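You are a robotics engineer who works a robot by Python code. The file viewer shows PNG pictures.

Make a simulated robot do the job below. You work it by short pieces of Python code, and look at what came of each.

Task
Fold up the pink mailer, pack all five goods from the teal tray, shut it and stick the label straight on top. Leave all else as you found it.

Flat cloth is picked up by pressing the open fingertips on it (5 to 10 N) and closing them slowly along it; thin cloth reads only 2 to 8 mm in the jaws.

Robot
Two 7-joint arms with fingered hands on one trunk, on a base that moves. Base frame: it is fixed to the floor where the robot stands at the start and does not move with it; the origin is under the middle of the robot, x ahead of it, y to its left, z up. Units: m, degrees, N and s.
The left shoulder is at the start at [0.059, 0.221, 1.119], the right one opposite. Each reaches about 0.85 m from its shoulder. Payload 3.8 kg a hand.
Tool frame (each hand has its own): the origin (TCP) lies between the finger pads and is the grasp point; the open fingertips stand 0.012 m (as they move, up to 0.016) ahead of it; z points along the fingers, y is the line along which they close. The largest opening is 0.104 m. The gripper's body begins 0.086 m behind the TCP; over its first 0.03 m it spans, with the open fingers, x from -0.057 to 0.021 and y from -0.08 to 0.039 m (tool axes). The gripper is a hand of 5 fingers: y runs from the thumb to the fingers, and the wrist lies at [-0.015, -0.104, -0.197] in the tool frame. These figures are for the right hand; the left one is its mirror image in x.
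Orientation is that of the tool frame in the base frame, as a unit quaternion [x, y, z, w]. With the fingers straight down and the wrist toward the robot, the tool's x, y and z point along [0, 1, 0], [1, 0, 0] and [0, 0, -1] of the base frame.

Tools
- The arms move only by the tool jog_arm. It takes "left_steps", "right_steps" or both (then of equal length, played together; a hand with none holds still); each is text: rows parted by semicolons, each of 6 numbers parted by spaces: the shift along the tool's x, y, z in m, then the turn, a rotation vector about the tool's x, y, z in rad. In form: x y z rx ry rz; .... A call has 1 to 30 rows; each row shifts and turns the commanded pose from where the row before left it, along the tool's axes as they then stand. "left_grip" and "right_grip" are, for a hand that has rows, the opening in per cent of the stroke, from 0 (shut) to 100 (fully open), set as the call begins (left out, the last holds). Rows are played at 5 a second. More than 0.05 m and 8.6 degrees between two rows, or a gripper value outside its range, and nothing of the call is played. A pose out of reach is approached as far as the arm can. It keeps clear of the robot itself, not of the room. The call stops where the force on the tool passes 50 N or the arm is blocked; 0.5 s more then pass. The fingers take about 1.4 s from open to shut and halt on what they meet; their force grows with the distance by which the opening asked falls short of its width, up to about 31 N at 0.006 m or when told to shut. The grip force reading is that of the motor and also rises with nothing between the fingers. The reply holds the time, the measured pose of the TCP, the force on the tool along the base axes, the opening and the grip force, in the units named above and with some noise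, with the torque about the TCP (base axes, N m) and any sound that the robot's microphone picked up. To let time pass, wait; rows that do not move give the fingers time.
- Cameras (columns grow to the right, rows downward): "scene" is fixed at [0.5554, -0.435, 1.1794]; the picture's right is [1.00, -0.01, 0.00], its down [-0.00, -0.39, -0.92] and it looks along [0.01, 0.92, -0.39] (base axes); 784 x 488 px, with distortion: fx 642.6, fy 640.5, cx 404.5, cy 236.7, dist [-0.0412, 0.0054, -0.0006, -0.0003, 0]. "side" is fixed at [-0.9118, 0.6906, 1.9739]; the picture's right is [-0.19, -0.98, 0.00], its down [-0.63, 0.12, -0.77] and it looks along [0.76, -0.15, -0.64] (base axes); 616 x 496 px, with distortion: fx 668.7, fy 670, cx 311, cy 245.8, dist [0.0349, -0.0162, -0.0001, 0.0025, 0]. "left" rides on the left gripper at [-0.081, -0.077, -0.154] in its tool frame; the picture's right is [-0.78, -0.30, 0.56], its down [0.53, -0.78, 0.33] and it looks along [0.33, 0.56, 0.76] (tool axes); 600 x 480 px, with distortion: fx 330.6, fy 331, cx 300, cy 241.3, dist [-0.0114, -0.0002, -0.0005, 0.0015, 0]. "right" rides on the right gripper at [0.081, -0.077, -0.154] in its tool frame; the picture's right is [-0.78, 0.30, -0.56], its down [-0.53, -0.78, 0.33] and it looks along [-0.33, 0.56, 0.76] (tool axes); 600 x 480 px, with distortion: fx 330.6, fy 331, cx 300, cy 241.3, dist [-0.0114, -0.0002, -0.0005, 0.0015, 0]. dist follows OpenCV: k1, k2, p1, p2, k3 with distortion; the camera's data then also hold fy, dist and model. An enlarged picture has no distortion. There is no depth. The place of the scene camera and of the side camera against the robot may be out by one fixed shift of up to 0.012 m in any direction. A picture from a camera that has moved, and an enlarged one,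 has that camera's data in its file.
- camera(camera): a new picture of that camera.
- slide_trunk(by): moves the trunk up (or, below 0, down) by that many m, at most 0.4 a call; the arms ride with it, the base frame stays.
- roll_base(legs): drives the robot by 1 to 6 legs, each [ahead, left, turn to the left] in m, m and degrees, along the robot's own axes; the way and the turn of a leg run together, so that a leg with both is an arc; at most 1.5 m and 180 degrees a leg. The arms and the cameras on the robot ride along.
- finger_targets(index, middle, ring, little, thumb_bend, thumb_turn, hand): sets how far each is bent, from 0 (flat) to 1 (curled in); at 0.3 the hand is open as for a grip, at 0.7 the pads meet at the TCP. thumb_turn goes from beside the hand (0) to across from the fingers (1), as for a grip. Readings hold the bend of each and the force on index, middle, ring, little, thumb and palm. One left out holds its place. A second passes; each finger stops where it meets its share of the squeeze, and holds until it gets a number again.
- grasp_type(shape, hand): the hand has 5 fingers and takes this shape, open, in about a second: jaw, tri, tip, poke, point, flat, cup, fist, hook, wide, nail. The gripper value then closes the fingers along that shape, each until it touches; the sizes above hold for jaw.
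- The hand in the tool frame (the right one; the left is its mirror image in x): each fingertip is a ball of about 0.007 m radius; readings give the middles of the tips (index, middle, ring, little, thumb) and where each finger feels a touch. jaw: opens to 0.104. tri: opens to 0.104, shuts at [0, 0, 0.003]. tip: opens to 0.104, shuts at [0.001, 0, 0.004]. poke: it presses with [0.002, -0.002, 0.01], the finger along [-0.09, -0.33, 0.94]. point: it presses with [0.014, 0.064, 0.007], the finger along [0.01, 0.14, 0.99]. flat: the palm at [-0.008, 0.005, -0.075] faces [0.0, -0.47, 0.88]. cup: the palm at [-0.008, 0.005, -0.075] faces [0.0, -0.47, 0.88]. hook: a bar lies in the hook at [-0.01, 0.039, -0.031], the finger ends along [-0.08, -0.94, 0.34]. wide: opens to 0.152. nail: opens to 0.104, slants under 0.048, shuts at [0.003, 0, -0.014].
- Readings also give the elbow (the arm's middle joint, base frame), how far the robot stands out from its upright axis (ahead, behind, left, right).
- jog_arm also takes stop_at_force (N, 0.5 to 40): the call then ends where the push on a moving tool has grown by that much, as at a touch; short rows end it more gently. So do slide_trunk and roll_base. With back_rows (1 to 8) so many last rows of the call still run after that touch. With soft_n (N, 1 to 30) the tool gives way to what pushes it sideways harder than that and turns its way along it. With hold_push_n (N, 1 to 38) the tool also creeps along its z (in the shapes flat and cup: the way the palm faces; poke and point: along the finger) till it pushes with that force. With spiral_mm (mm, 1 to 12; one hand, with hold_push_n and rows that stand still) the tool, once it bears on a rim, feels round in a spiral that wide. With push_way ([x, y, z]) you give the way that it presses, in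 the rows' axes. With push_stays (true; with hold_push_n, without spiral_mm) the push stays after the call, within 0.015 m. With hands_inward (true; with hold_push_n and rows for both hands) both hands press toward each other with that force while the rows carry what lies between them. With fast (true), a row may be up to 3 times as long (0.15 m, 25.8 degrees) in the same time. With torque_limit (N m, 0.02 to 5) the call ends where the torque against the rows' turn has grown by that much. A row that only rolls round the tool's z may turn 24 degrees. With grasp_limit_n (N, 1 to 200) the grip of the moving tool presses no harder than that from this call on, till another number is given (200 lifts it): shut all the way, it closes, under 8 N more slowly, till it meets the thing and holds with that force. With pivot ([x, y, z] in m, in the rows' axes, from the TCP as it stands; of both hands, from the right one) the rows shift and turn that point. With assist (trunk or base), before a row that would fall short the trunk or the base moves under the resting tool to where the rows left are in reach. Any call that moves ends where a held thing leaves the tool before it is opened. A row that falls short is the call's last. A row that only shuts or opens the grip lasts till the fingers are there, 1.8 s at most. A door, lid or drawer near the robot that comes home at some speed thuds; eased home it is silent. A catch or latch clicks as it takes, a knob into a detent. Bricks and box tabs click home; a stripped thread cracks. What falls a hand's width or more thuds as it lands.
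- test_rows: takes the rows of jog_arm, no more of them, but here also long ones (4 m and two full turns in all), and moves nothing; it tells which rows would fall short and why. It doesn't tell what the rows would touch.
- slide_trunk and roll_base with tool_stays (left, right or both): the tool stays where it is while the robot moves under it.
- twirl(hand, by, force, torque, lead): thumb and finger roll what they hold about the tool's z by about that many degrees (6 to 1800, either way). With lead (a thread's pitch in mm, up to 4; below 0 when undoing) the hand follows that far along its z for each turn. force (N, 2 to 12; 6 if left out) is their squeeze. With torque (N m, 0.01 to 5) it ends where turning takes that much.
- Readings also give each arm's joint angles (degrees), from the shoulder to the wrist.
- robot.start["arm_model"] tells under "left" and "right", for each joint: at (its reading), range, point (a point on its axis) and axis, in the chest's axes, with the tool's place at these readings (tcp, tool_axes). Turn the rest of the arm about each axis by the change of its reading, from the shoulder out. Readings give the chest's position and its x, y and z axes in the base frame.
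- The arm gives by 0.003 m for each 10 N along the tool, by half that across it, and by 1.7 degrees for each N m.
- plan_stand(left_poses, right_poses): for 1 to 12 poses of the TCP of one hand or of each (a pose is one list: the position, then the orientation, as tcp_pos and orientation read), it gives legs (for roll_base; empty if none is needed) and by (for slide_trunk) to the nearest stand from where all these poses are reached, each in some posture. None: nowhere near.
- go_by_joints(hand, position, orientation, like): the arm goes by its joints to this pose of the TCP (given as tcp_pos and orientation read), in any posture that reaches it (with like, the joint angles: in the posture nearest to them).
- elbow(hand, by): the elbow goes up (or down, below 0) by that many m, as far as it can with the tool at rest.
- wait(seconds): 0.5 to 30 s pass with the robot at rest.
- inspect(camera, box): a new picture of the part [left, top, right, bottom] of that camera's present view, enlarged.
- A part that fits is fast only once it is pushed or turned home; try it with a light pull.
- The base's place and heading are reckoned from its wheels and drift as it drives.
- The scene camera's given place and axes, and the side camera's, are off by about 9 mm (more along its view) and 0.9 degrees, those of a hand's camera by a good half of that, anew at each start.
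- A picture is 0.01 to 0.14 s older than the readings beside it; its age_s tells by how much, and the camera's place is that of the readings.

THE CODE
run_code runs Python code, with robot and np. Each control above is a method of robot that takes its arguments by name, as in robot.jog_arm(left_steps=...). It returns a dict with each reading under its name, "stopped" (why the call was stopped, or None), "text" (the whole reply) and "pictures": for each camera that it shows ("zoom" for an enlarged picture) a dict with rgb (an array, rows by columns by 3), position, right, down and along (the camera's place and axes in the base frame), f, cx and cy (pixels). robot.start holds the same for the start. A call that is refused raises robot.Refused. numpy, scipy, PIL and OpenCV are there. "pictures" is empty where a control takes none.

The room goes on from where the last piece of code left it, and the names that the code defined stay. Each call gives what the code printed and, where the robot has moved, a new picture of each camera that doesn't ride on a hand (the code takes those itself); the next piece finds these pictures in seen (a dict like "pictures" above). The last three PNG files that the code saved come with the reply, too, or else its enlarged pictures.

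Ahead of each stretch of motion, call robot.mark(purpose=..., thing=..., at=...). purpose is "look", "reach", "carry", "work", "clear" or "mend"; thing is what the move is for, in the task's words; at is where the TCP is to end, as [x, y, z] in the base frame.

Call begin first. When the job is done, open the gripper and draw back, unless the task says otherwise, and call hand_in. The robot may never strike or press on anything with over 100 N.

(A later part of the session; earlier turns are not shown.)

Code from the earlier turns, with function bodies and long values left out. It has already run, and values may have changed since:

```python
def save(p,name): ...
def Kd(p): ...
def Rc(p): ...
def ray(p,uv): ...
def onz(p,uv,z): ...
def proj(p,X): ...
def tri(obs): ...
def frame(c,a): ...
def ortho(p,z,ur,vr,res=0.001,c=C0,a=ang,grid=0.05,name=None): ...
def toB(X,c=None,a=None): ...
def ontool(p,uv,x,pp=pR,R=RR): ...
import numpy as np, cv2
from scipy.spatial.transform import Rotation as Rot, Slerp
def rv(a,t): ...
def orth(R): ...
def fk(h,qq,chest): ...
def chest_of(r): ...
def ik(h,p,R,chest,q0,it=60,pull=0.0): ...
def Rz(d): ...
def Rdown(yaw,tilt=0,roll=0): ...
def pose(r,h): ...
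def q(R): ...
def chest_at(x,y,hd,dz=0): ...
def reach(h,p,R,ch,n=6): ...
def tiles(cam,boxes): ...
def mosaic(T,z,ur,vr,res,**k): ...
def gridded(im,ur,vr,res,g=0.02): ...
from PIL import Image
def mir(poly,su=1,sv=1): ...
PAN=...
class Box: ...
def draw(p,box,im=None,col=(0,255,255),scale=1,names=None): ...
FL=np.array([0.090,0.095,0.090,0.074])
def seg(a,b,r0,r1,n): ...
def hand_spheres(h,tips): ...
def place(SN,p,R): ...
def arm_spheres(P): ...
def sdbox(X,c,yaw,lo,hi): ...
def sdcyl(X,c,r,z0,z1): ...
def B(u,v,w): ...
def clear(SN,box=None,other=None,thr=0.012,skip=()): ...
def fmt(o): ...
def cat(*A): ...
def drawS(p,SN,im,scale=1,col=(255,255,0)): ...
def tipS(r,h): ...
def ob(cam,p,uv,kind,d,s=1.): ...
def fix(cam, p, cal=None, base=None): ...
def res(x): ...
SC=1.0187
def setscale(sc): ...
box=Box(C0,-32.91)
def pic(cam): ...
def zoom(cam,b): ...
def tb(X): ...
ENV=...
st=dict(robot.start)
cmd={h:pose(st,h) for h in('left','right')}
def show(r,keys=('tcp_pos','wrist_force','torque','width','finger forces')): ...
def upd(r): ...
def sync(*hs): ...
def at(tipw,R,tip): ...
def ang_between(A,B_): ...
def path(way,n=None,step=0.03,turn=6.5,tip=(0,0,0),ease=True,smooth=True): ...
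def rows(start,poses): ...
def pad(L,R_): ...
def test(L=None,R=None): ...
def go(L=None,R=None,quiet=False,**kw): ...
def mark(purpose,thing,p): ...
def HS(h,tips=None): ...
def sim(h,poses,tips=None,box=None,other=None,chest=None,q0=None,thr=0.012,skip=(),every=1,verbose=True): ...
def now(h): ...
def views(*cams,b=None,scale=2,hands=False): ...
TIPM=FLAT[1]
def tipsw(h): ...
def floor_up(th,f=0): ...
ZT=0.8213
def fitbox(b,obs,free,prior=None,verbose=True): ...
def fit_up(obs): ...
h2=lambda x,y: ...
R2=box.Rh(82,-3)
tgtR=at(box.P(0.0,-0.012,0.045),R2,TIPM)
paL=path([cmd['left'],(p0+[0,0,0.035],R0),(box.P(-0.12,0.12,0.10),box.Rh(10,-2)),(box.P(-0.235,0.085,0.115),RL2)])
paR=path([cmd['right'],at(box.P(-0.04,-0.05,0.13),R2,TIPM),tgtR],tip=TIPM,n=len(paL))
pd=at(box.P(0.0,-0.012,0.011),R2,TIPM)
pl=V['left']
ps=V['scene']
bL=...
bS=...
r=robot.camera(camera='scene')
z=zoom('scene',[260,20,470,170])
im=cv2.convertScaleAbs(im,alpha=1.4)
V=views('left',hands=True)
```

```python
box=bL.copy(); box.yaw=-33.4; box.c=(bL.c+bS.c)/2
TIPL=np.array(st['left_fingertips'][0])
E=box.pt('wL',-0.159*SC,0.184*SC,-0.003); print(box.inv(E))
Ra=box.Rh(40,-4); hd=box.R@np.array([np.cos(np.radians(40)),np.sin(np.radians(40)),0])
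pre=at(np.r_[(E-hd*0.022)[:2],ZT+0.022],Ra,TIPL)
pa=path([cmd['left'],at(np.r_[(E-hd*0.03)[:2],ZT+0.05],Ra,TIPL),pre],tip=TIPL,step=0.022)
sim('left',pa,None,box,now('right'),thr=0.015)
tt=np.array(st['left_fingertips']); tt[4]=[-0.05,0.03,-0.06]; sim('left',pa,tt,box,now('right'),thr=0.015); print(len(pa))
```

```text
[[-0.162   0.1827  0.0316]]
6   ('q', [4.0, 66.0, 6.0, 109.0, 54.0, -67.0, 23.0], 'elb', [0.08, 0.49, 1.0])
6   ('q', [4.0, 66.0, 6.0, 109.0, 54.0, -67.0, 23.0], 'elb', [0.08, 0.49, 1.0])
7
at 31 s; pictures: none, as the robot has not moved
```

```python
mark('reach','pink mailer',pre[0])
r=go(pa,None); print(st['left_bend'],st['left_fingertips'],box.inv(tipsw('left')))
V=views('left',b=box,hands=True)
z=zoom('scene',[260,90,490,255]); im=np.ascontiguousarray(z['rgb']).copy(); im=cv2.convertScaleAbs(im,alpha=1.3)
Image.fromarray(im).save('a.png')
drawS(z,place(HS('left'),*pose(st,'left')),im); Image.fromarray(im).save('b.png')
```

```text
t 33.9 stopped: None
  left {'tcp_pos': [0.4897, 0.426, 0.8207], 'wrist_force': [-0.6, -0.1, -0.1], 'torque': [0.0, -0.02, 0.01], 'width': 0.051, 'finger forces': [0.1, 0.0, 0.0, 0.0, 0.0, 0.0]}
  right {'tcp_pos': [0.5599, 0.1038, 0.7996], 'wrist_force': [2.1, 1.6, 13.7], 'torque': [0.97, -1.14, 0.05], 'width': 0.1588, 'finger forces': [0.2, 9.2, 4.4, 0.0, 0.0, 0.1]}
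  + right_still pressing with 15
  + right_touch [None, [-0.0094, 0.1108, -0.0212], [-0.0334, 0.0986, -0.0213], None, None]
  + left joints allow a turn about the tool's z of [170.0, -150.0]
  err left [-0.7 -0.5 -4.5] 1.5 elbow [0.0769, 0.4864, 0.9971] [5.9, 65.3, 3.7, 108.4, 53.4, -67.8, 23.5]
[0.0, 1.0, 1.0, 1.0, 1.0, 0.79] [[-0.0115, 0.096, -0.0249], [0.0099, -0.0067, -0.0572], [0.0253, -0.01, -0.0625], [0.037, -0.0101, -0.0665], [-0.0277, 0.0318, -0.0303]] [[-0.1788  0.1679  0.0124]
 [-0.2682  0.1197  0.0541]
 [-0.2802  0.1296  0.06  ]
 [-0.2875  0.1387  0.0641]
 [-0.2168  0.1145  0.0233]]
at 34 s; pictures: scene, side, v_left.png, a.png, b.png
```

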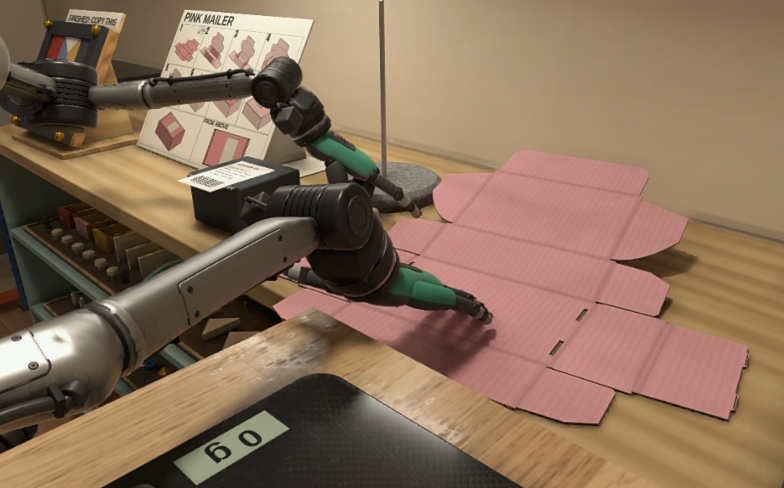

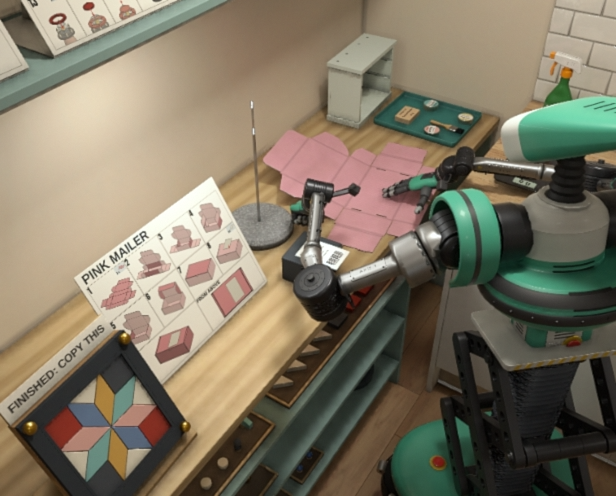

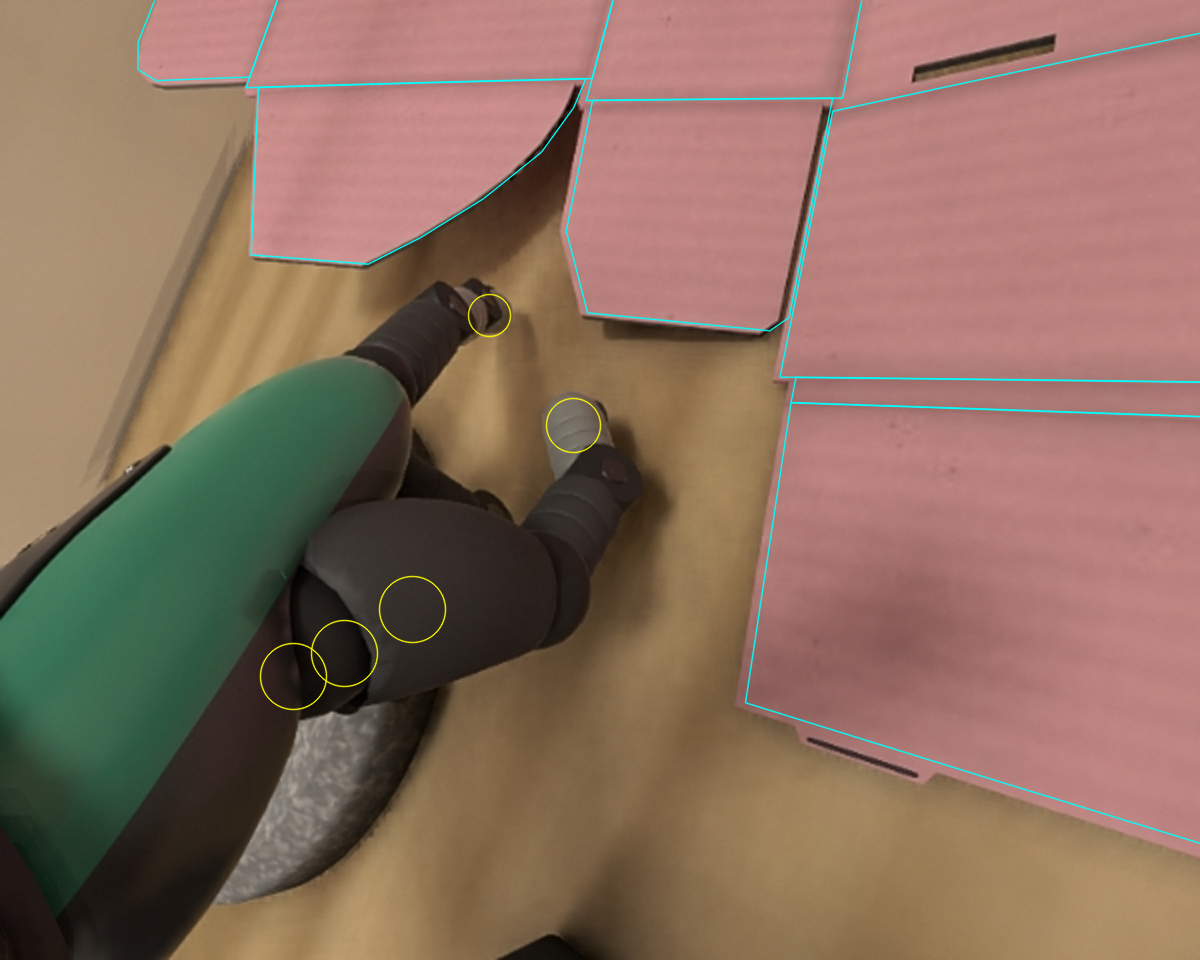

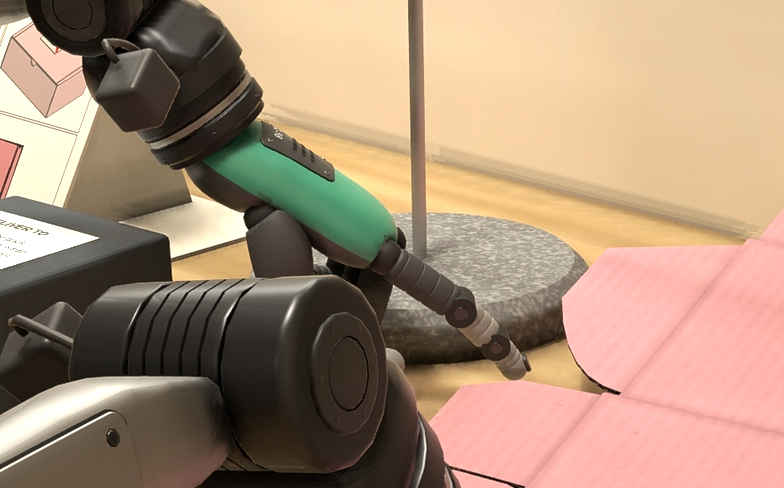

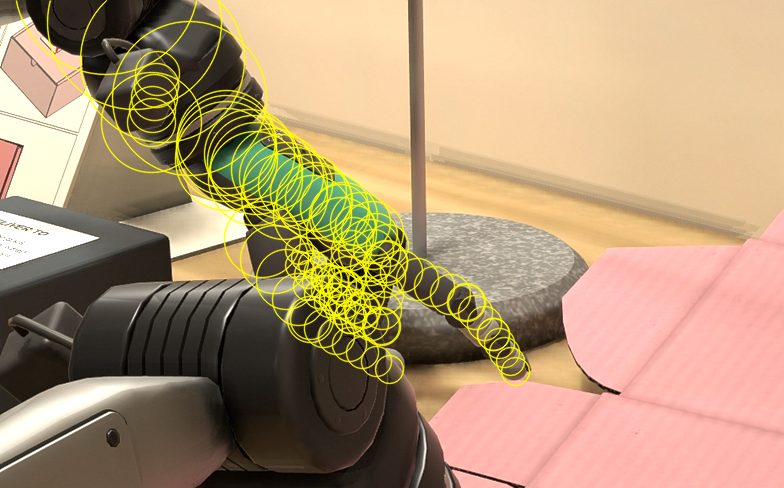

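```python
sync('left'); FL[:]=[0.0872,0.0975,0.0905,0.072]
def touch_pose(b,panel,u,v,R,h='left',tip=None,fi='index',panels=None,side=-1,gap=0.0):
    """finger tip over (u,v) of the panel, on its outer (-1) or inner (+1) side, just touching"""
    hs=HS(h); tip=np.array(st[h+'_fingertips'][0]) if tip is None else tip; m=np.isin(hs[1],fi if isinstance(fi,list) else [fi]); sub=(hs[0][m],hs[1][m])
    for w in np.arange(0.06,0.0,-0.0005):
        ps=at(b.pt(panel,u,v,-0.0015+side*w),R,tip); S_=place(sub,*ps)[0]
        if min((b.dist(n,S_[:,:3])-S_[:,3]).min() for n in(panels or[panel]))<=gap: break
    return ps
key=np.array([[17.3,40,-3,-150,190],[25,37,-4,-147,188],[35,31,-5,-141,183],[50,19,-6,-129,171],[65,5,-7,-114,155],[80,-5,-8,-102,141],[95,-10,-10,-96,135],[110,-12,-13,-94,133],[130,-12,-16,-93,131],[155,-12,-20,-93,131]],float)
def back_pose(a):
    k=[np.interp(a,key[:,0],key[:,i]) for i in range(1,5)]
    return touch_pose(box.copy(B=a),'B',k[2]/1e3,k[3]/1e3,box.Rh(k[0],k[1]),panels=['B','lid','wL','eBL'])
als=[17.3,21,27,34,42,50,58,66,74,82,90,98,106,114,122,128,132,138,144,150]
pa=[back_pose(a) for a in als]; bs=[box.copy(B=a) for a in als]
for a,(p,R) in zip(als,pa): print(a,box.inv(p+R@TIPL)[0].round(3),end=' | ')
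print()
sim('left',pa,None,bs,now('right'),thr=0.010,skip=[('index','B'),('index','wL'),('index','lid')])
print([ (a,fmt(clear(now('right'),b,thr=0.02,skip=['floor','bench','F']))) for a,b in zip(als,bs) if a>125])
```

```text
17.3 [-0.15   0.195 -0.001] | 21 [-0.149  0.196  0.003] | 27 [-0.146  0.195  0.01 ] | 34 [-0.142  0.192  0.02 ] | 42 [-0.135  0.186  0.03 ] | 50 [-0.129  0.178  0.039] | 58 [-0.121  0.163  0.049] | 66 [-0.113  0.142  0.058] | 74 [-0.107  0.119  0.064] | 82 [-0.101  0.095  0.065] | 90 [-0.098  0.079  0.065] | 98 [-0.096  0.07   0.063] | 106 [-0.095  0.062  0.061] | 114 [-0.094  0.053  0.058] | 122 [-0.093  0.045  0.054] | 128 [-0.093  0.04   0.051] | 132 [-0.093  0.037  0.049] | 138 [-0.093  0.032  0.045] | 144 [-0.093  0.027  0.041] | 150 [-0.093  0.023  0.036] | 
0  little/polebase:-7 index/bench:-5 ring/polebase:-1 thumb/bench:4 middle/bench:8 
1  little/polebase:-2 ring/polebase:-2 index/bench:-1 thumb/bench:8 
2  ring/polebase:0 little/polebase:6 index/bench:6 
3  ring/polebase:9 
5  palm/wL:7 
6  palm/wL:0 
7  palm/wL:-5 
8  palm/wL:-7 
9  palm/wL:-5 thumb/eBL:8 index/eBL:9 
10  palm/wL:1 index/eBL:6 thumb/eBL:6 
11  thumb/eBL:6 index/eBL:8 
12  thumb/eBL:8 index/eBL:10 
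19   ('q', [51.0, 53.0, -27.0, 92.0, 70.0, -93.0, -25.0], 'elb', [0.2, 0.45, 1.0])
[(128, 'wrist/counter:12'), (132, 'wrist/counter:12'), (138, 'wrist/counter:12'), (144, 'wrist/flap:10 wrist/counter:12'), (150, 'wrist/flap:-15 palm/flap:8 cam/flap:9 palm/lid:11 wrist/counter:12 middle/lid:18 index/lid:19')]
at 34 s; pictures: none, as the robot has not moved
```

```python
key=np.array([[17.3,50,-5,-156,187,6],[25,46,-5,-152,188,6],[35,36,-6,-146,185,5],[50,16,-7,-135,173,2],[65,-4,-8,-118,157,0],[80,-15,-10,-105,141,0],[95,-17,-12,-97,135,0],[110,-16,-14,-94,133,0],[130,-14,-17,-93,131,0],[155,-12,-20,-93,131,0]],float)
def back_pose(a):
    k=[np.interp(a,key[:,0],key[:,i]) for i in range(1,6)]
    return touch_pose(box.copy(B=a),'B',k[2]/1e3,k[3]/1e3,box.Rh(k[0],k[1],k[4]),panels=['B','lid','wL','eBL'])
als=[17.3,22,28,34,40,46,52,58,64,71,78,86,94,102,110,118,125,130,135,140]
pa=[back_pose(a) for a in als]; bs=[box.copy(B=a) for a in als]
for a,(p,R) in zip(als,pa): print(a,box.inv(p+R@TIPL)[0].round(3),end=' | ')
print()
lead=path([cmd['left'],pa[0]],n=3,tip=TIPL,ease=False)[:-1]
sim('left',lead+pa,None,bs[:1]*2+bs,now('right'),thr=0.010,skip=[('index','B'),('index','lid')])
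print([round(ang_between(a[1],b[1]),1) for a,b in zip(([cmd['left']]+lead+pa)[:-1],lead+pa)])
test(lead+pa)
```

```text
17.3 [-0.156  0.191  0.005] | 22 [-0.154  0.193  0.007] | 28 [-0.15   0.196  0.011] | 34 [-0.147  0.195  0.019] | 40 [-0.142  0.189  0.029] | 46 [-0.138  0.182  0.038] | 52 [-0.133  0.173  0.046] | 58 [-0.126  0.158  0.054] | 64 [-0.119  0.141  0.062] | 71 [-0.113  0.12   0.066] | 78 [-0.107  0.098  0.067] | 86 [-0.102  0.084  0.066] | 94 [-0.098  0.075  0.064] | 102 [-0.096  0.066  0.062] | 110 [-0.094  0.058  0.06 ] | 118 [-0.094  0.049  0.057] | 125 [-0.093  0.043  0.053] | 130 [-0.093  0.039  0.05 ] | 135 [-0.093  0.034  0.047] | 140 [-0.093  0.03   0.044] | 
0  index/bench:6 
1  index/bench:3 thumb/eBL:5 index/wL:7 
2  thumb/eBL:-1 index/wL:0 index/bench:1 
3  index/wL:0 thumb/eBL:3 index/bench:3 
4  index/wL:0 index/bench:7 
5  index/wL:0 
6  index/wL:0 
7  index/wL:0 
8  index/wL:0 
9  index/wL:0 palm/wL:5 
10  palm/wL:-1 index/wL:0 
11  palm/wL:-5 index/wL:0 
12  palm/wL:-4 index/wL:0 index/eBL:6 
13  index/wL:0 palm/wL:4 index/eBL:4 
14  index/wL:3 index/eBL:8 
15  index/wL:5 index/eBL:10 
16  index/wL:7 
17  index/wL:9 
21   ('q', [51.0, 53.0, -26.0, 90.0, 71.0, -93.0, -28.0], 'elb', [0.2, 0.44, 1.0])
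[np.float64(3.7), np.float64(3.7), np.float64(3.7), np.float64(2.4), np.float64(4.5), np.float64(6.0), np.float64(7.7), np.float64(8.1), np.float64(8.1), np.float64(8.0), np.float64(8.0), np.float64(5.8), np.float64(5.2), np.float64(2.5), np.float64(1.5), np.float64(1.1), np.float64(1.2), np.float64(1.4), np.float64(1.3), np.float64(0.9), np.float64(0.7), np.float64(0.7)]
every row is in reach
left fingertips at the last pose, as now bent (base frame): [[0.582, 0.264, 0.869], [0.538, 0.344, 0.931], [0.548, 0.355, 0.937], [0.558, 0.363, 0.941], [0.531, 0.298, 0.894]]
at 34 s; pictures: scene, side
```

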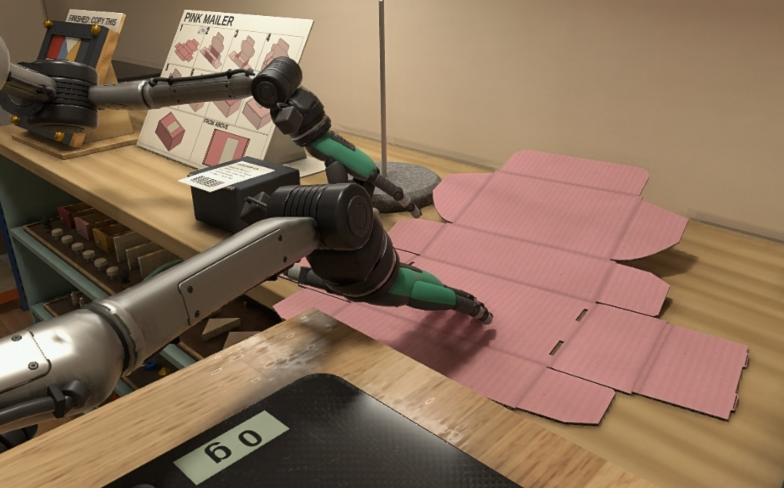

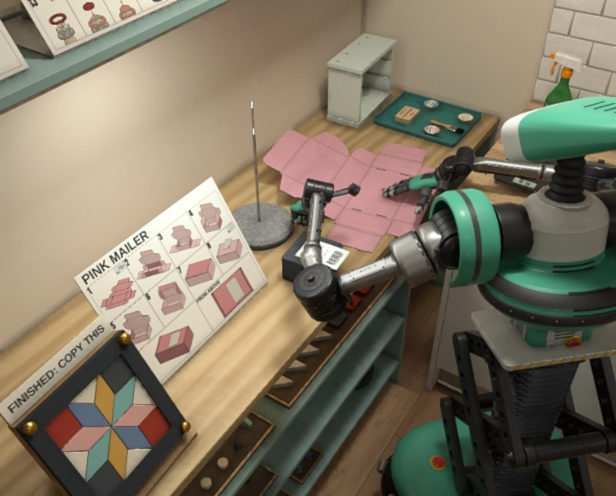

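```python
key[0]=[17.3,43,-6,-157,187,6]; key[1]=[25,41,-6,-153,188,6]; key[2]=[35,33,-6,-146,185,5]
pa=[back_pose(a) for a in als]
for i in range(2):
    t=pa[i][0]+pa[i][1]@TIPL; pa[i][0][2]+=max(0,ZT+0.0105-t[2])
lead=path([cmd['left'],pa[0]],n=3,tip=TIPL,ease=False)[:-1]
sim('left',(lead+pa)[:7],None,bs[:1]*2+bs,now('right'),thr=0.008,skip=[('index','B'),('index','lid'),('index','wL')])
mark('work','pink mailer',pa[16][0])
r=go(lead+pa[:7],None); print(st.get('left_touch'))
V=views('left','scene',b=box.copy(B=52),hands=True)
```

```text
0  index/bench:7 
1  index/bench:5 
2  index/bench:3 thumb/eBL:6 
3  index/bench:7 
6   ('q', [28.0, 63.0, -10.0, 95.0, 60.0, -71.0, 2.0], 'elb', [0.13, 0.48, 1.0])
t 36.2 stopped: None
  left {'tcp_pos': [0.5394, 0.4513, 0.8578], 'wrist_force': [-1.7, 3.1, -1.6], 'torque': [-0.02, 0.02, 0.11], 'width': 0.0548, 'finger forces': [3.3, 0.0, 0.1, 0.1, 0.0, 0.1]}
  right {'tcp_pos': [0.5597, 0.1016, 0.8014], 'wrist_force': [2.3, 0.3, 13.1], 'torque': [0.98, -1.02, -0.16], 'width': 0.1613, 'finger forces': [0.1, 12.1, 1.0, 0.0, 0.0, 0.1]}
  + left_touch [[-0.0131, 0.0807, -0.0566], None, None, None, None]
  + right_still pressing with 15
  + right_touch [None, [-0.0124, 0.1107, -0.022], [-0.0333, 0.0996, -0.0209], None, None]
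  + left joints allow a turn about the tool's z of [70.0, -100.0]
  err left [-1.6  2.1 -0. ] 0.6 elbow [0.1449, 0.4752, 1.0] [35.0, 61.6, -11.2, 86.7, 70.7, -74.6, -18.4]
[[-0.0131, 0.0807, -0.0566], None, None, None, None]
at 36 s; pictures: scene, side, v_left.png, v_scene.png
```

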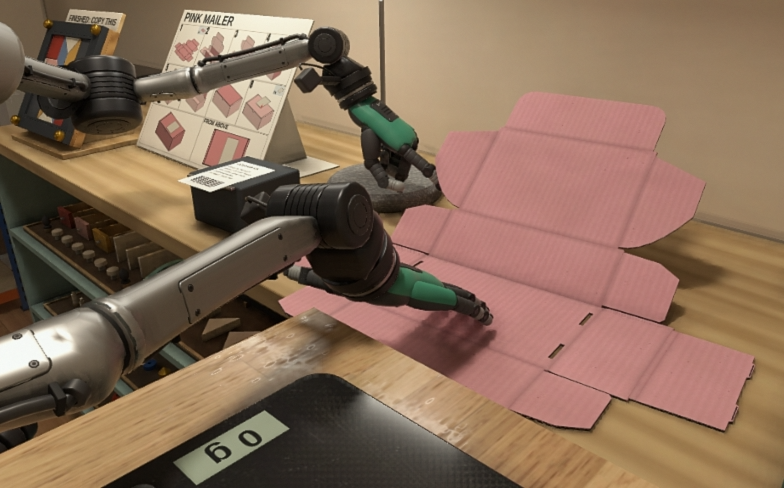

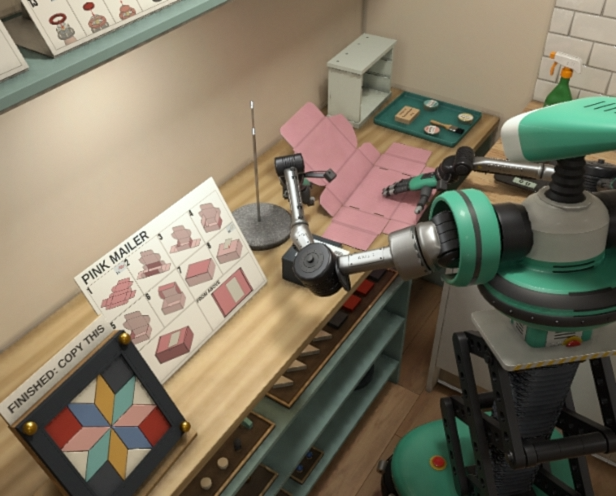

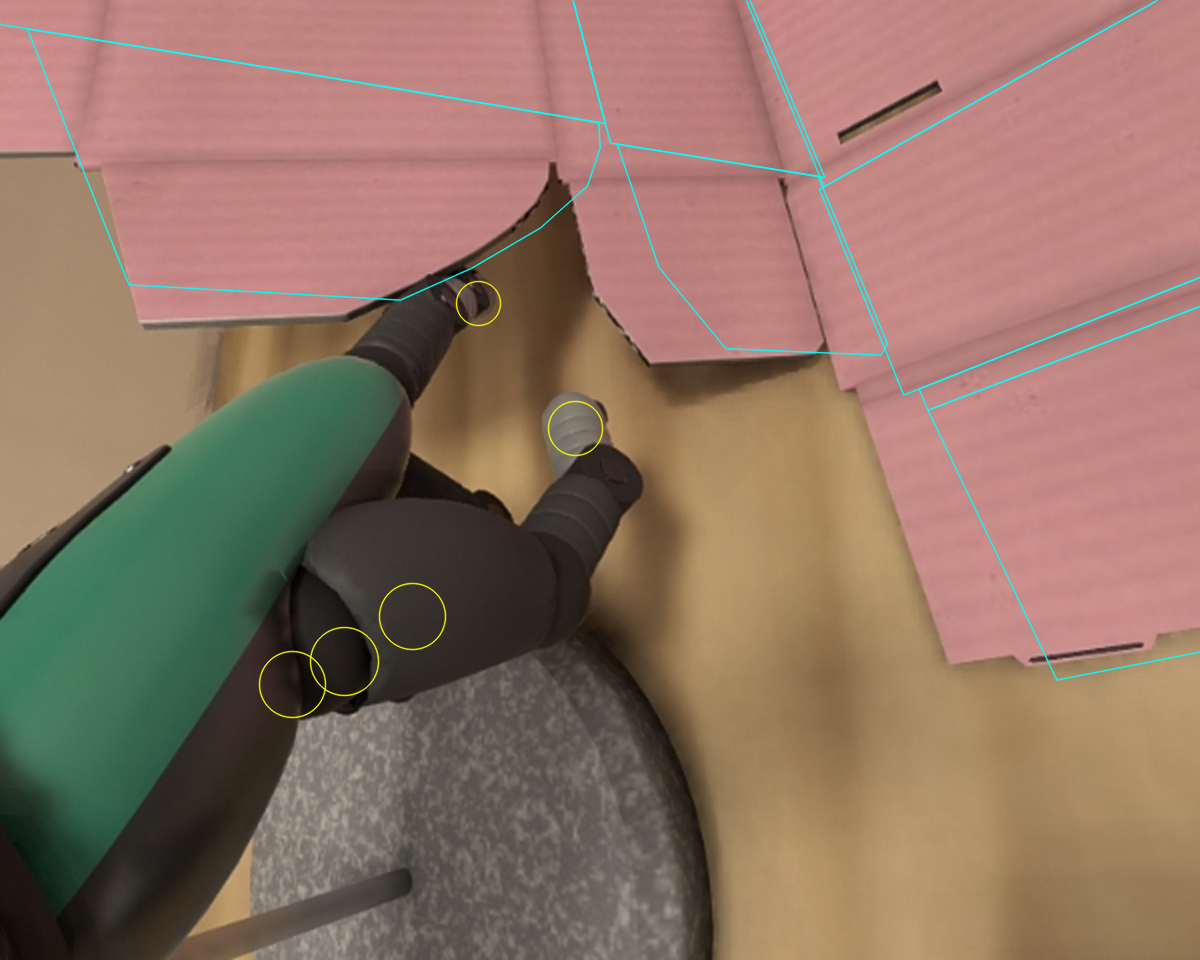

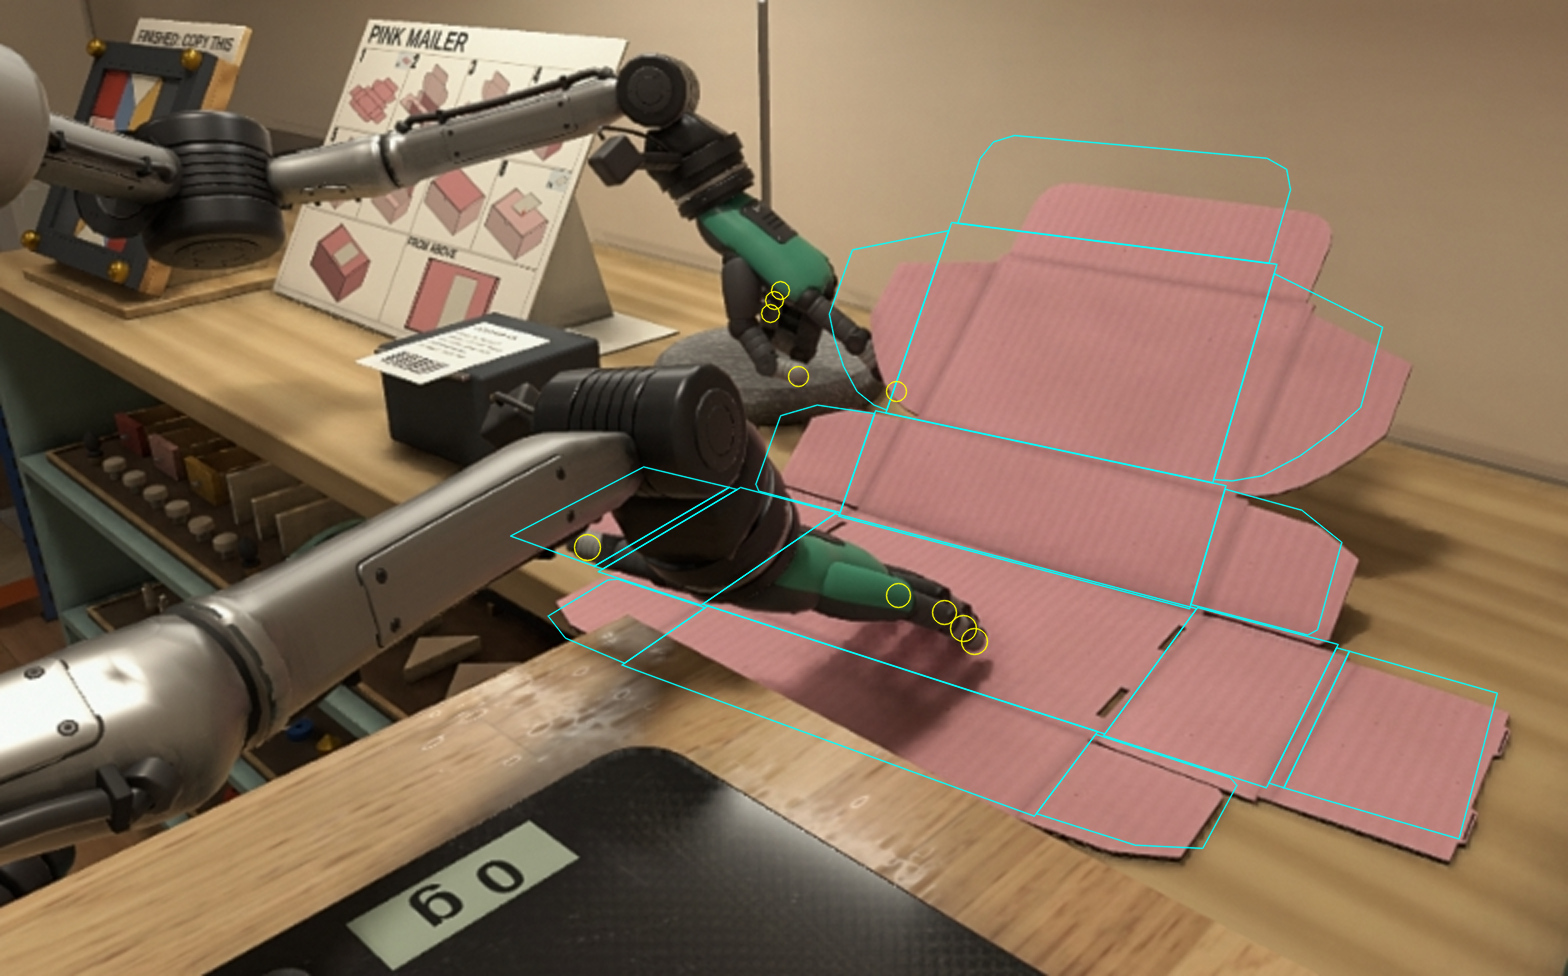

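```python
pl=V['left']; ps=V['scene']
obs=[(pl,h2(890,112),'floor',(-110,36.8)),(pl,h2(950,663),'iL',(-267.5,64)),(pl,h2(77,165),'lid',(-105,278)),(pl,h2(595,293),'eBL',(-155,137.5)),(pl,h2(346,316),'wL',(-170,201)),(pl,h2(142,323),'wL',(-170,249)),(pl,h2(553,162),'lid',(-105,143)),
(ps,h2(1171,637),'floor',(110,36.8)),(ps,h2(1113,702),'floor',(110,-36.8)),(ps,h2(1507,710),'iR',(267.5,64)),(ps,h2(1451,857),'iR',(267.5,-64)),(ps,h2(1411,365),'wR',(170,249)),(ps,h2(1358,559),'eBR',(179,125)),(ps,h2(901,264),'wL',(-170,249))]
box=fitbox(box.copy(B=45),obs,['x','y','yaw','B','lid','wL'])
sync('right'); p,R=cmd['right']; t=p+R@TIPM
Rn=R@Rot.from_rotvec([np.radians(0),0,0]).as_matrix()
print(box.inv(t), box.inv(p+R@np.array([-0.015,-0.104,-0.197])))
ax=R[:,0]; Rn=rv(ax,np.radians(4))@R
print('wrist after',box.inv(at(t,Rn,TIPM)[0]+Rn@np.array([-0.015,-0.104,-0.197])))
```

```text
fit [0.6495 0.1882 0.8243] -37.1 [0. 0. 0.] {'B': 39.9, 'lid': -0.0, 'wL': 11.9} res mm [-2.3  2.  -0.7  0.7  1.  -0.7 -0.   0.1  1.9 -0.6 -0.3 -0.2  1.5 -0.8  1.2 -0.   1.  -0.8  0.6  0.3 -1.  -0.4 -0.4  1.5  0.   0.3 -2.3  1.1]
[[-0.0022 -0.0179 -0.0036]] [[-0.0121 -0.2287  0.1738]]
wrist after [[-0.0113 -0.2158  0.188 ]]
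at 36 s; pictures: none, as the robot has not moved
```

```python
mark('work','pink mailer',cmd['right'][0])
r=go(None,path([cmd['right'],at(t,Rn,TIPM)],n=2,tip=TIPM,ease=False)+[at(t,Rn,TIPM)]*4,hold_push_n=22,push_stays=True)
print(st['right_fingertips'],box.inv(tipsw('right')))
sync('left'); p,R=cmd['left']; Rb,tb_=box.T('B'); print('tip in wall frame',(p+R@TIPL-tb_)@Rb)
key=np.array([[40,17,-7,-131,177,2],[52,3,-8,-128,171,1],[65,-10,-9,-117,157,0],[80,-17,-10,-104,142,0],[95,-17,-12,-95,135,0],[110,-15,-14,-92,133,0],[130,-12,-17,-91,131,0],[155,-10,-20,-91,131,0]],float)
def bstate(a): return box.copy(B=a,lid=0,wL=float(np.interp(a,[40,70,90],[12,10,2])))
def back_pose(a):
    k=[np.interp(a,key[:,0],key[:,i]) for i in range(1,6)]
    return touch_pose(bstate(a),'B',k[2]/1e3,k[3]/1e3,box.Rh(k[0],k[1],k[4]),panels=['B','lid','wL','eBL'])
als=[45,51,57,63,69,75,81,87,94,101,108,115,121,126,130,134,138]
pa=[back_pose(a) for a in als]; bs=[bstate(a) for a in als]
print(box.inv(p+R@TIPL))
for a,(p,R) in zip(als,pa): print(a,box.inv(p+R@TIPL)[0].round(3),end=' | ')
print()
sim('left',pa,None,bs,now('right'),thr=0.006,skip=[('index','B'),('index','lid'),('index','wL')])
print([ (a,fmt(clear(now('right'),b,thr=0.02,skip=['floor','bench','F']))) for a,b in zip(als,bs) if a>125])
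print([round(float(ang_between(a[1],b[1])),1) for a,b in zip(([cmd['left']]+pa)[:-1],pa)])
```

```text
t 37.9 stopped: None
  left {'tcp_pos': [0.5401, 0.4489, 0.8593], 'wrist_force': [0.3, 0.7, 0.3], 'torque': [-0.02, 0.0, -0.03], 'width': 0.0507, 'finger forces': [0.0, 0.0, 0.0, 0.0, 0.1, 0.1]}
  right {'tcp_pos': [0.5606, 0.1007, 0.8062], 'wrist_force': [3.9, -3.3, 21.7], 'torque': [1.54, -1.63, -0.53], 'width': 0.1585, 'finger forces': [3.6, 11.4, 6.4, 0.0, 0.0, 0.1]}
  + left_mean force [-0.04, 0.19, 0.12]
  + right_mean force [3.79, -0.57, 21.97]
  + right_still pressing with 22
  + right_touch [[0.0145, 0.0967, -0.0202], [-0.0096, 0.1108, -0.0202], [-0.0312, 0.0994, -0.0203], None, None]
  + right joints allow a turn about the tool's z of [100.0, 0.0]
  err right [ 1.6 -0.1 -2.7] 2.1 elbow [0.3285, -0.2577, 1.0184] [78.6, 13.1, -80.5, 77.2, -121.0, 55.7, -163.0]
[[0.0139, 0.097, -0.0249], [-0.0092, 0.1102, -0.0249], [-0.0313, 0.0986, -0.0233], [-0.0539, 0.0761, -0.0375], [0.1079, -0.036, -0.0841]] [[-0.0246 -0.0249  0.0037]
 [-0.0005 -0.0135  0.0033]
 [ 0.0206 -0.0268  0.0021]
 [ 0.0415 -0.0505  0.017 ]
 [-0.1284 -0.1484  0.067 ]]
tip in wall frame [-0.147   0.1703 -0.0201]
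[[-0.147  0.159  0.048]]
45 [-0.13   0.173  0.046] | 51 [-0.128  0.161  0.058] | 57 [-0.124  0.147  0.065] | 63 [-0.118  0.13   0.07 ] | 69 [-0.113  0.113  0.073] | 75 [-0.108  0.099  0.072] | 81 [-0.103  0.091  0.069] | 87 [-0.099  0.083  0.068] | 94 [-0.095  0.075  0.066] | 101 [-0.093  0.068  0.065] | 108 [-0.092  0.06   0.063] | 115 [-0.091  0.053  0.06 ] | 121 [-0.091  0.047  0.057] | 126 [-0.091  0.042  0.054] | 130 [-0.09   0.039  0.052] | 134 [-0.09   0.036  0.05 ] | 138 [-0.09   0.032  0.047] | 
2  palm/wL:3 
3  palm/wL:-2 
4  palm/wL:-4 
5  palm/wL:-3 index/eBL:3 
6  index/eBL:4 palm/wL:5 
7  index/eBL:5 
16   ('q', [55.0, 50.0, -27.0, 85.0, 70.0, -94.0, -33.0], 'elb', [0.21, 0.44, 1.0])
[(126, ''), (130, ''), (134, ''), (138, '')]
[5.6, 7.0, 6.2, 6.0, 3.9, 2.8, 2.4, 0.8, 0.9, 1.2, 1.3, 1.4, 1.3, 1.1, 0.8, 0.6, 0.6]
at 38 s; pictures: scene, side
```

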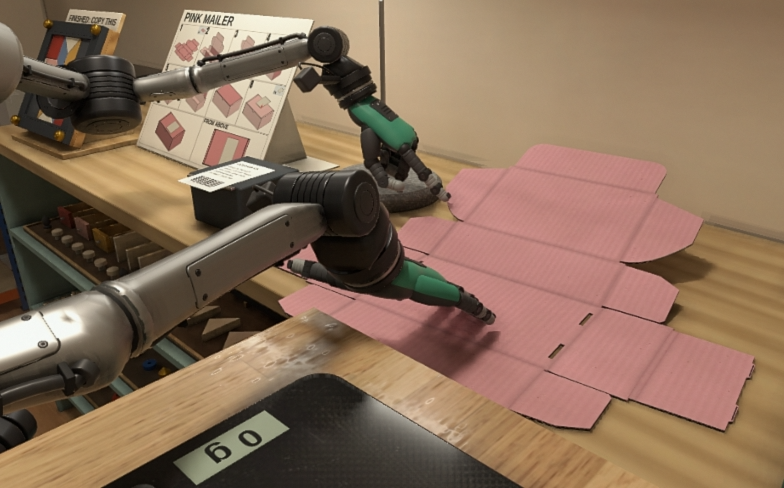

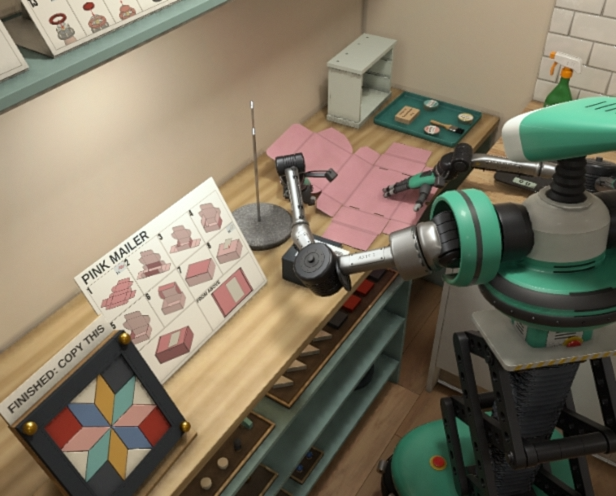

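```python
V=views('left','scene',b=box.copy(B=18,wL=0),hands=True)
```

```text
at 38 s; pictures: v_left.png, v_scene.png
```

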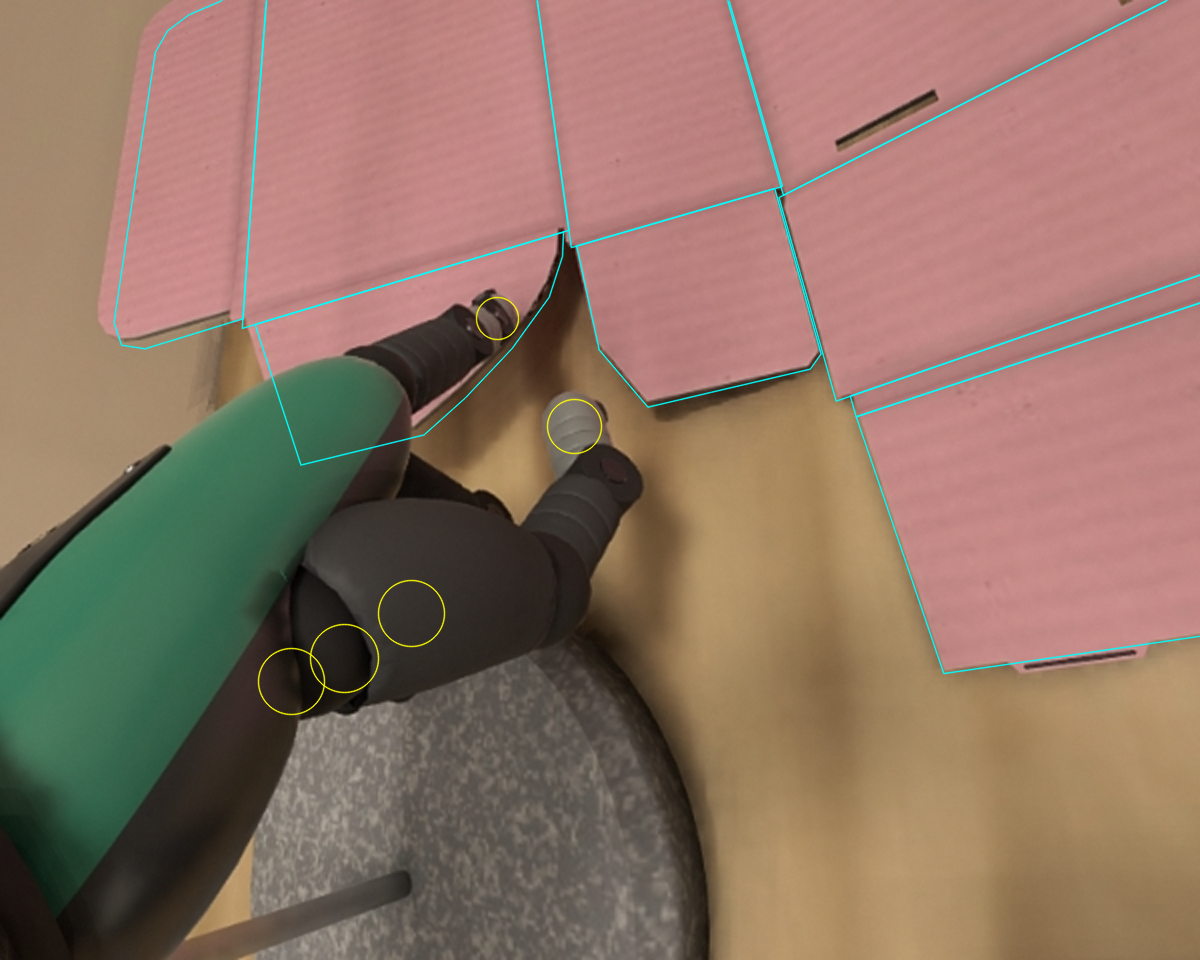

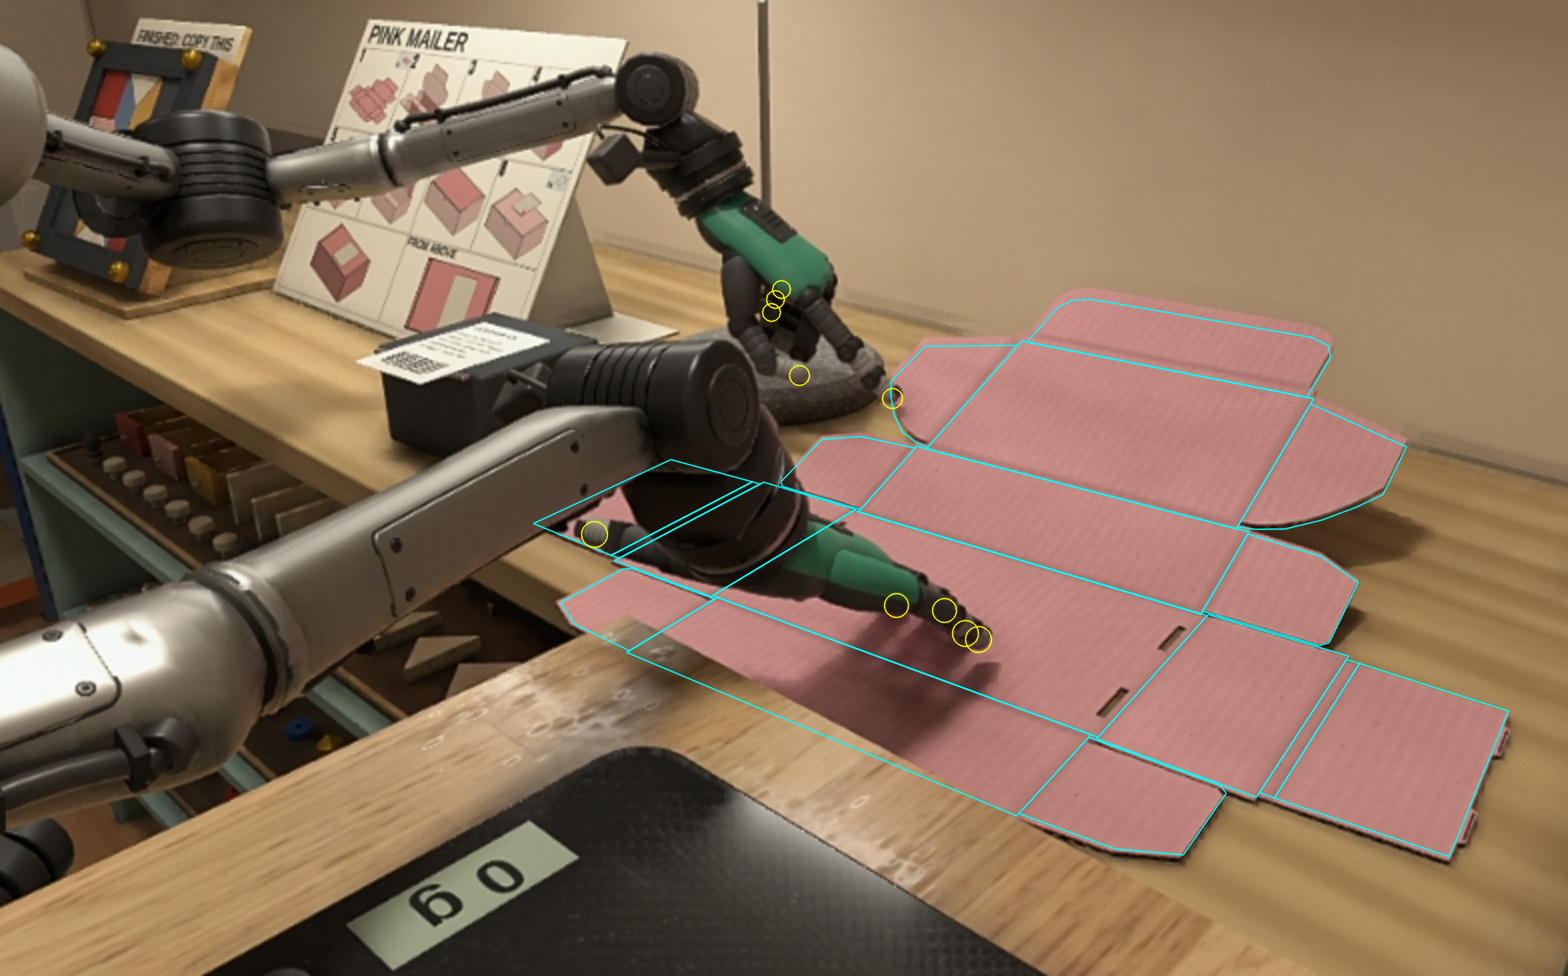

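```python
box=box.copy(B=19,lid=0,wL=3)
hsL=HS('left'); nowR=now('right')
def inside_depth(b,n,X):
    R,t=b.T(n); L=((X-t)@R)[:2]; p=PAN[n][3]; best=9
    for a,c in zip(p[:-1],p[1:]):
        d=c-a; tt=np.clip((L-a)@d/(d@d),0,1); best=min(best,np.linalg.norm(L-a-tt*d))
    return best,L
res_=[]
for psi in (25,32,40,48):
  for tilt in (-4,0,4):
    for roll in (0,10,20):
      R=box.Rh(psi,tilt,roll)
      for v in (0.195,0.21,0.225):
        for hh in (0.012,0.018,0.024):
          ok=None
          for u in np.arange(-0.175,-0.12,0.003):
            X=box.P(u,v,0); X[2]=ZT+hh; SN=place(hsL,*at(X,R,TIPL)); S_=SN[0]
            if min((box.dist(n,S_[:,:3])-S_[:,3]).min()-m for n,m in(('wL',0),('eBL',0.004)))<0: break
            if min((ENV[k](S_[:,:3])-S_[:,3]).min()-m for k,m in(('pole',0.018),('polebase',0.005),('bench',0.004),('disp',0.012)))>=0: ok=(u,X)
          if ok: 
            d,L=inside_depth(box,'wL',ok[1]); res_.append((round(d*1000),psi,tilt,roll,v,hh,round(ok[0],3),L.round(3).tolist()))
res_.sort(reverse=True)
for x in res_[:14]: print(x)
```

```text
(19, 32, 0, 20, 0.21, 0.018, np.float64(-0.154), [-0.152, 0.208])
(18, 32, 4, 20, 0.195, 0.018, np.float64(-0.145), [-0.144, 0.194])
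(18, 25, 0, 20, 0.225, 0.024, np.float64(-0.157), [-0.155, 0.224])
(18, 25, -4, 20, 0.225, 0.018, np.float64(-0.157), [-0.155, 0.222])
(17, 48, 4, 20, 0.21, 0.018, np.float64(-0.157), [-0.155, 0.208])
(17, 40, 0, 20, 0.21, 0.018, np.float64(-0.157), [-0.155, 0.208])
(17, 32, 4, 20, 0.21, 0.024, np.float64(-0.157), [-0.156, 0.21])
(17, 25, -4, 20, 0.21, 0.018, np.float64(-0.157), [-0.155, 0.208])
(16, 40, 4, 20, 0.195, 0.018, np.float64(-0.148), [-0.147, 0.194])
(16, 25, 0, 20, 0.195, 0.018, np.float64(-0.148), [-0.147, 0.194])
(15, 40, 4, 20, 0.21, 0.024, np.float64(-0.16), [-0.159, 0.21])
(15, 32, 0, 20, 0.225, 0.024, np.float64(-0.16), [-0.158, 0.224])
(15, 25, 0, 20, 0.21, 0.024, np.float64(-0.16), [-0.159, 0.21])
(15, 25, -4, 20, 0.225, 0.024, np.float64(-0.16), [-0.158, 0.224])
at 38 s; pictures: none, as the robot has not moved
```

```python
key=np.array([[19,30,0,-154,209,20],[28,27,5,-149,208,16],[40,19,10,-141,204,8],[52,9,12,-131,198,0],[64,0,10,-120,186,-4],[76,-9,4,-109,166,-4],[88,-14,-5,-99,145,0],[100,-15,-11,-93,135,0],[115,-14,-15,-91,132,0],[130,-12,-17,-91,131,0],[155,-10,-20,-91,131,0]],float)
def bstate(a): return box.copy(B=a,lid=float(np.interp(a,[19,45,70,92],[0,5,5,0])),wL=float(np.interp(a,[19,40,70,92],[3,12,10,3])))
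def back_pose(a):
    k=[np.interp(a,key[:,0],key[:,i]) for i in range(1,6)]
    pn='wL' if k[2]<-107 else('lid' if k[3]>145 else 'B')
    return touch_pose(bstate(a),pn,k[2]/1e3,k[3]/1e3,box.Rh(k[0],k[1],k[4]),panels=['B','lid','wL','eBL'])
als=[19,23,28,33,38,44,50,56,62,67,72,77,82,87,93,100,107,114,120,125,130,134,138]
pa=[back_pose(a) for a in als]; bs=[bstate(a) for a in als]
mI=hsL[1]=='index'
for a,ps,b in zip(als,pa,bs):
    S_=place(hsL,*ps)[0][mI]; d=np.min([b.dist(n,S_[:,:3])-S_[:,3] for n in('wL','lid','B')],0)
    print(a,box.inv(ps[0]+ps[1]@TIPL)[0].round(3),round(np.linalg.norm(S_[d.argmin(),:3]-S_[-1,:3])*1000),end=' | ')
print()
t0=cmd['left'][0]+cmd['left'][1]@TIPL; te=pa[0][0]+pa[0][1]@TIPL
lead=path([cmd['left'],at(t0+box.R@np.array([-0.03,0.0,0.004]),box.Rh(30,-4,10),TIPL),at(te+box.R@np.array([-0.034,-0.018,0.016]),box.Rh(32,-2,18),TIPL),at(te+box.R@np.array([-0.014,-0.008,0.001]),pa[0][1],TIPL),pa[0]],step=0.02,tip=TIPL)[:-1]
sim('left',lead+pa,None,[bs[0]]*len(lead)+bs,nowR,thr=0.010,skip=[('index','B'),('index','lid')])
print(len(lead),[round(float(ang_between(a[1],b[1])),1) for a,b in zip(([cmd['left']]+lead+pa)[:-1],lead+pa)])
```

```text
19 [-0.156  0.211  0.017] 37 | 23 [-0.155  0.209  0.029] 37 | 28 [-0.153  0.204  0.044] 37 | 33 [-0.15   0.197  0.058] 37 | 38 [-0.147  0.187  0.072] 37 | 44 [-0.143  0.175  0.084] 44 | 50 [-0.137  0.162  0.093] 44 | 56 [-0.131  0.148  0.099] 53 | 62 [-0.124  0.132  0.102] 53 | 67 [-0.119  0.118  0.101] 0 | 72 [-0.114  0.108  0.096] 0 | 77 [-0.109  0.1    0.091] 0 | 82 [-0.104  0.091  0.084] 0 | 87 [-0.1    0.084  0.076] 0 | 93 [-0.096  0.076  0.071] 0 | 100 [-0.093  0.069  0.065] 0 | 107 [-0.092  0.061  0.063] 0 | 114 [-0.091  0.054  0.06 ] 0 | 120 [-0.09   0.048  0.058] 0 | 125 [-0.09   0.044  0.055] 0 | 130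 [-0.09   0.039  0.052] 0 | 134 [-0.09   0.036  0.05 ] 0 | 138 [-0.09   0.032  0.047] 0 | 
5  middle/polebase:10 
6  middle/polebase:5 index/wL:8 
7  index/wL:0 middle/polebase:6 
8  index/wL:0 
9  index/wL:0 
10  index/wL:0 
11  index/wL:0 
12  index/wL:0 
13  index/wL:0 
14  index/wL:0 
15  index/wL:0 
16  index/wL:0 
17  index/wL:0 
18  index/wL:0 
19  index/wL:0 
20  index/wL:1 index/eBL:8 
21  index/wL:2 index/eBL:8 
22  index/wL:5 index/eBL:9 
23  index/wL:7 
24  index/wL:9 
25  index/wL:10 
29   ('q', [58.0, 53.0, -33.0, 85.0, 74.0, -91.0, -32.0], 'elb', [0.21, 0.45, 1.01])
7 [4.2, 4.9, 6.1, 4.4, 4.3, 2.4, 1.5, 0.0, 3.4, 4.3, 5.5, 5.4, 6.5, 6.5, 5.4, 5.1, 4.3, 4.6, 4.5, 4.7, 4.6, 3.4, 3.5, 1.9, 1.9, 1.2, 0.9, 0.9, 0.6, 0.6]
at 38 s; pictures: none, as the robot has not moved
```

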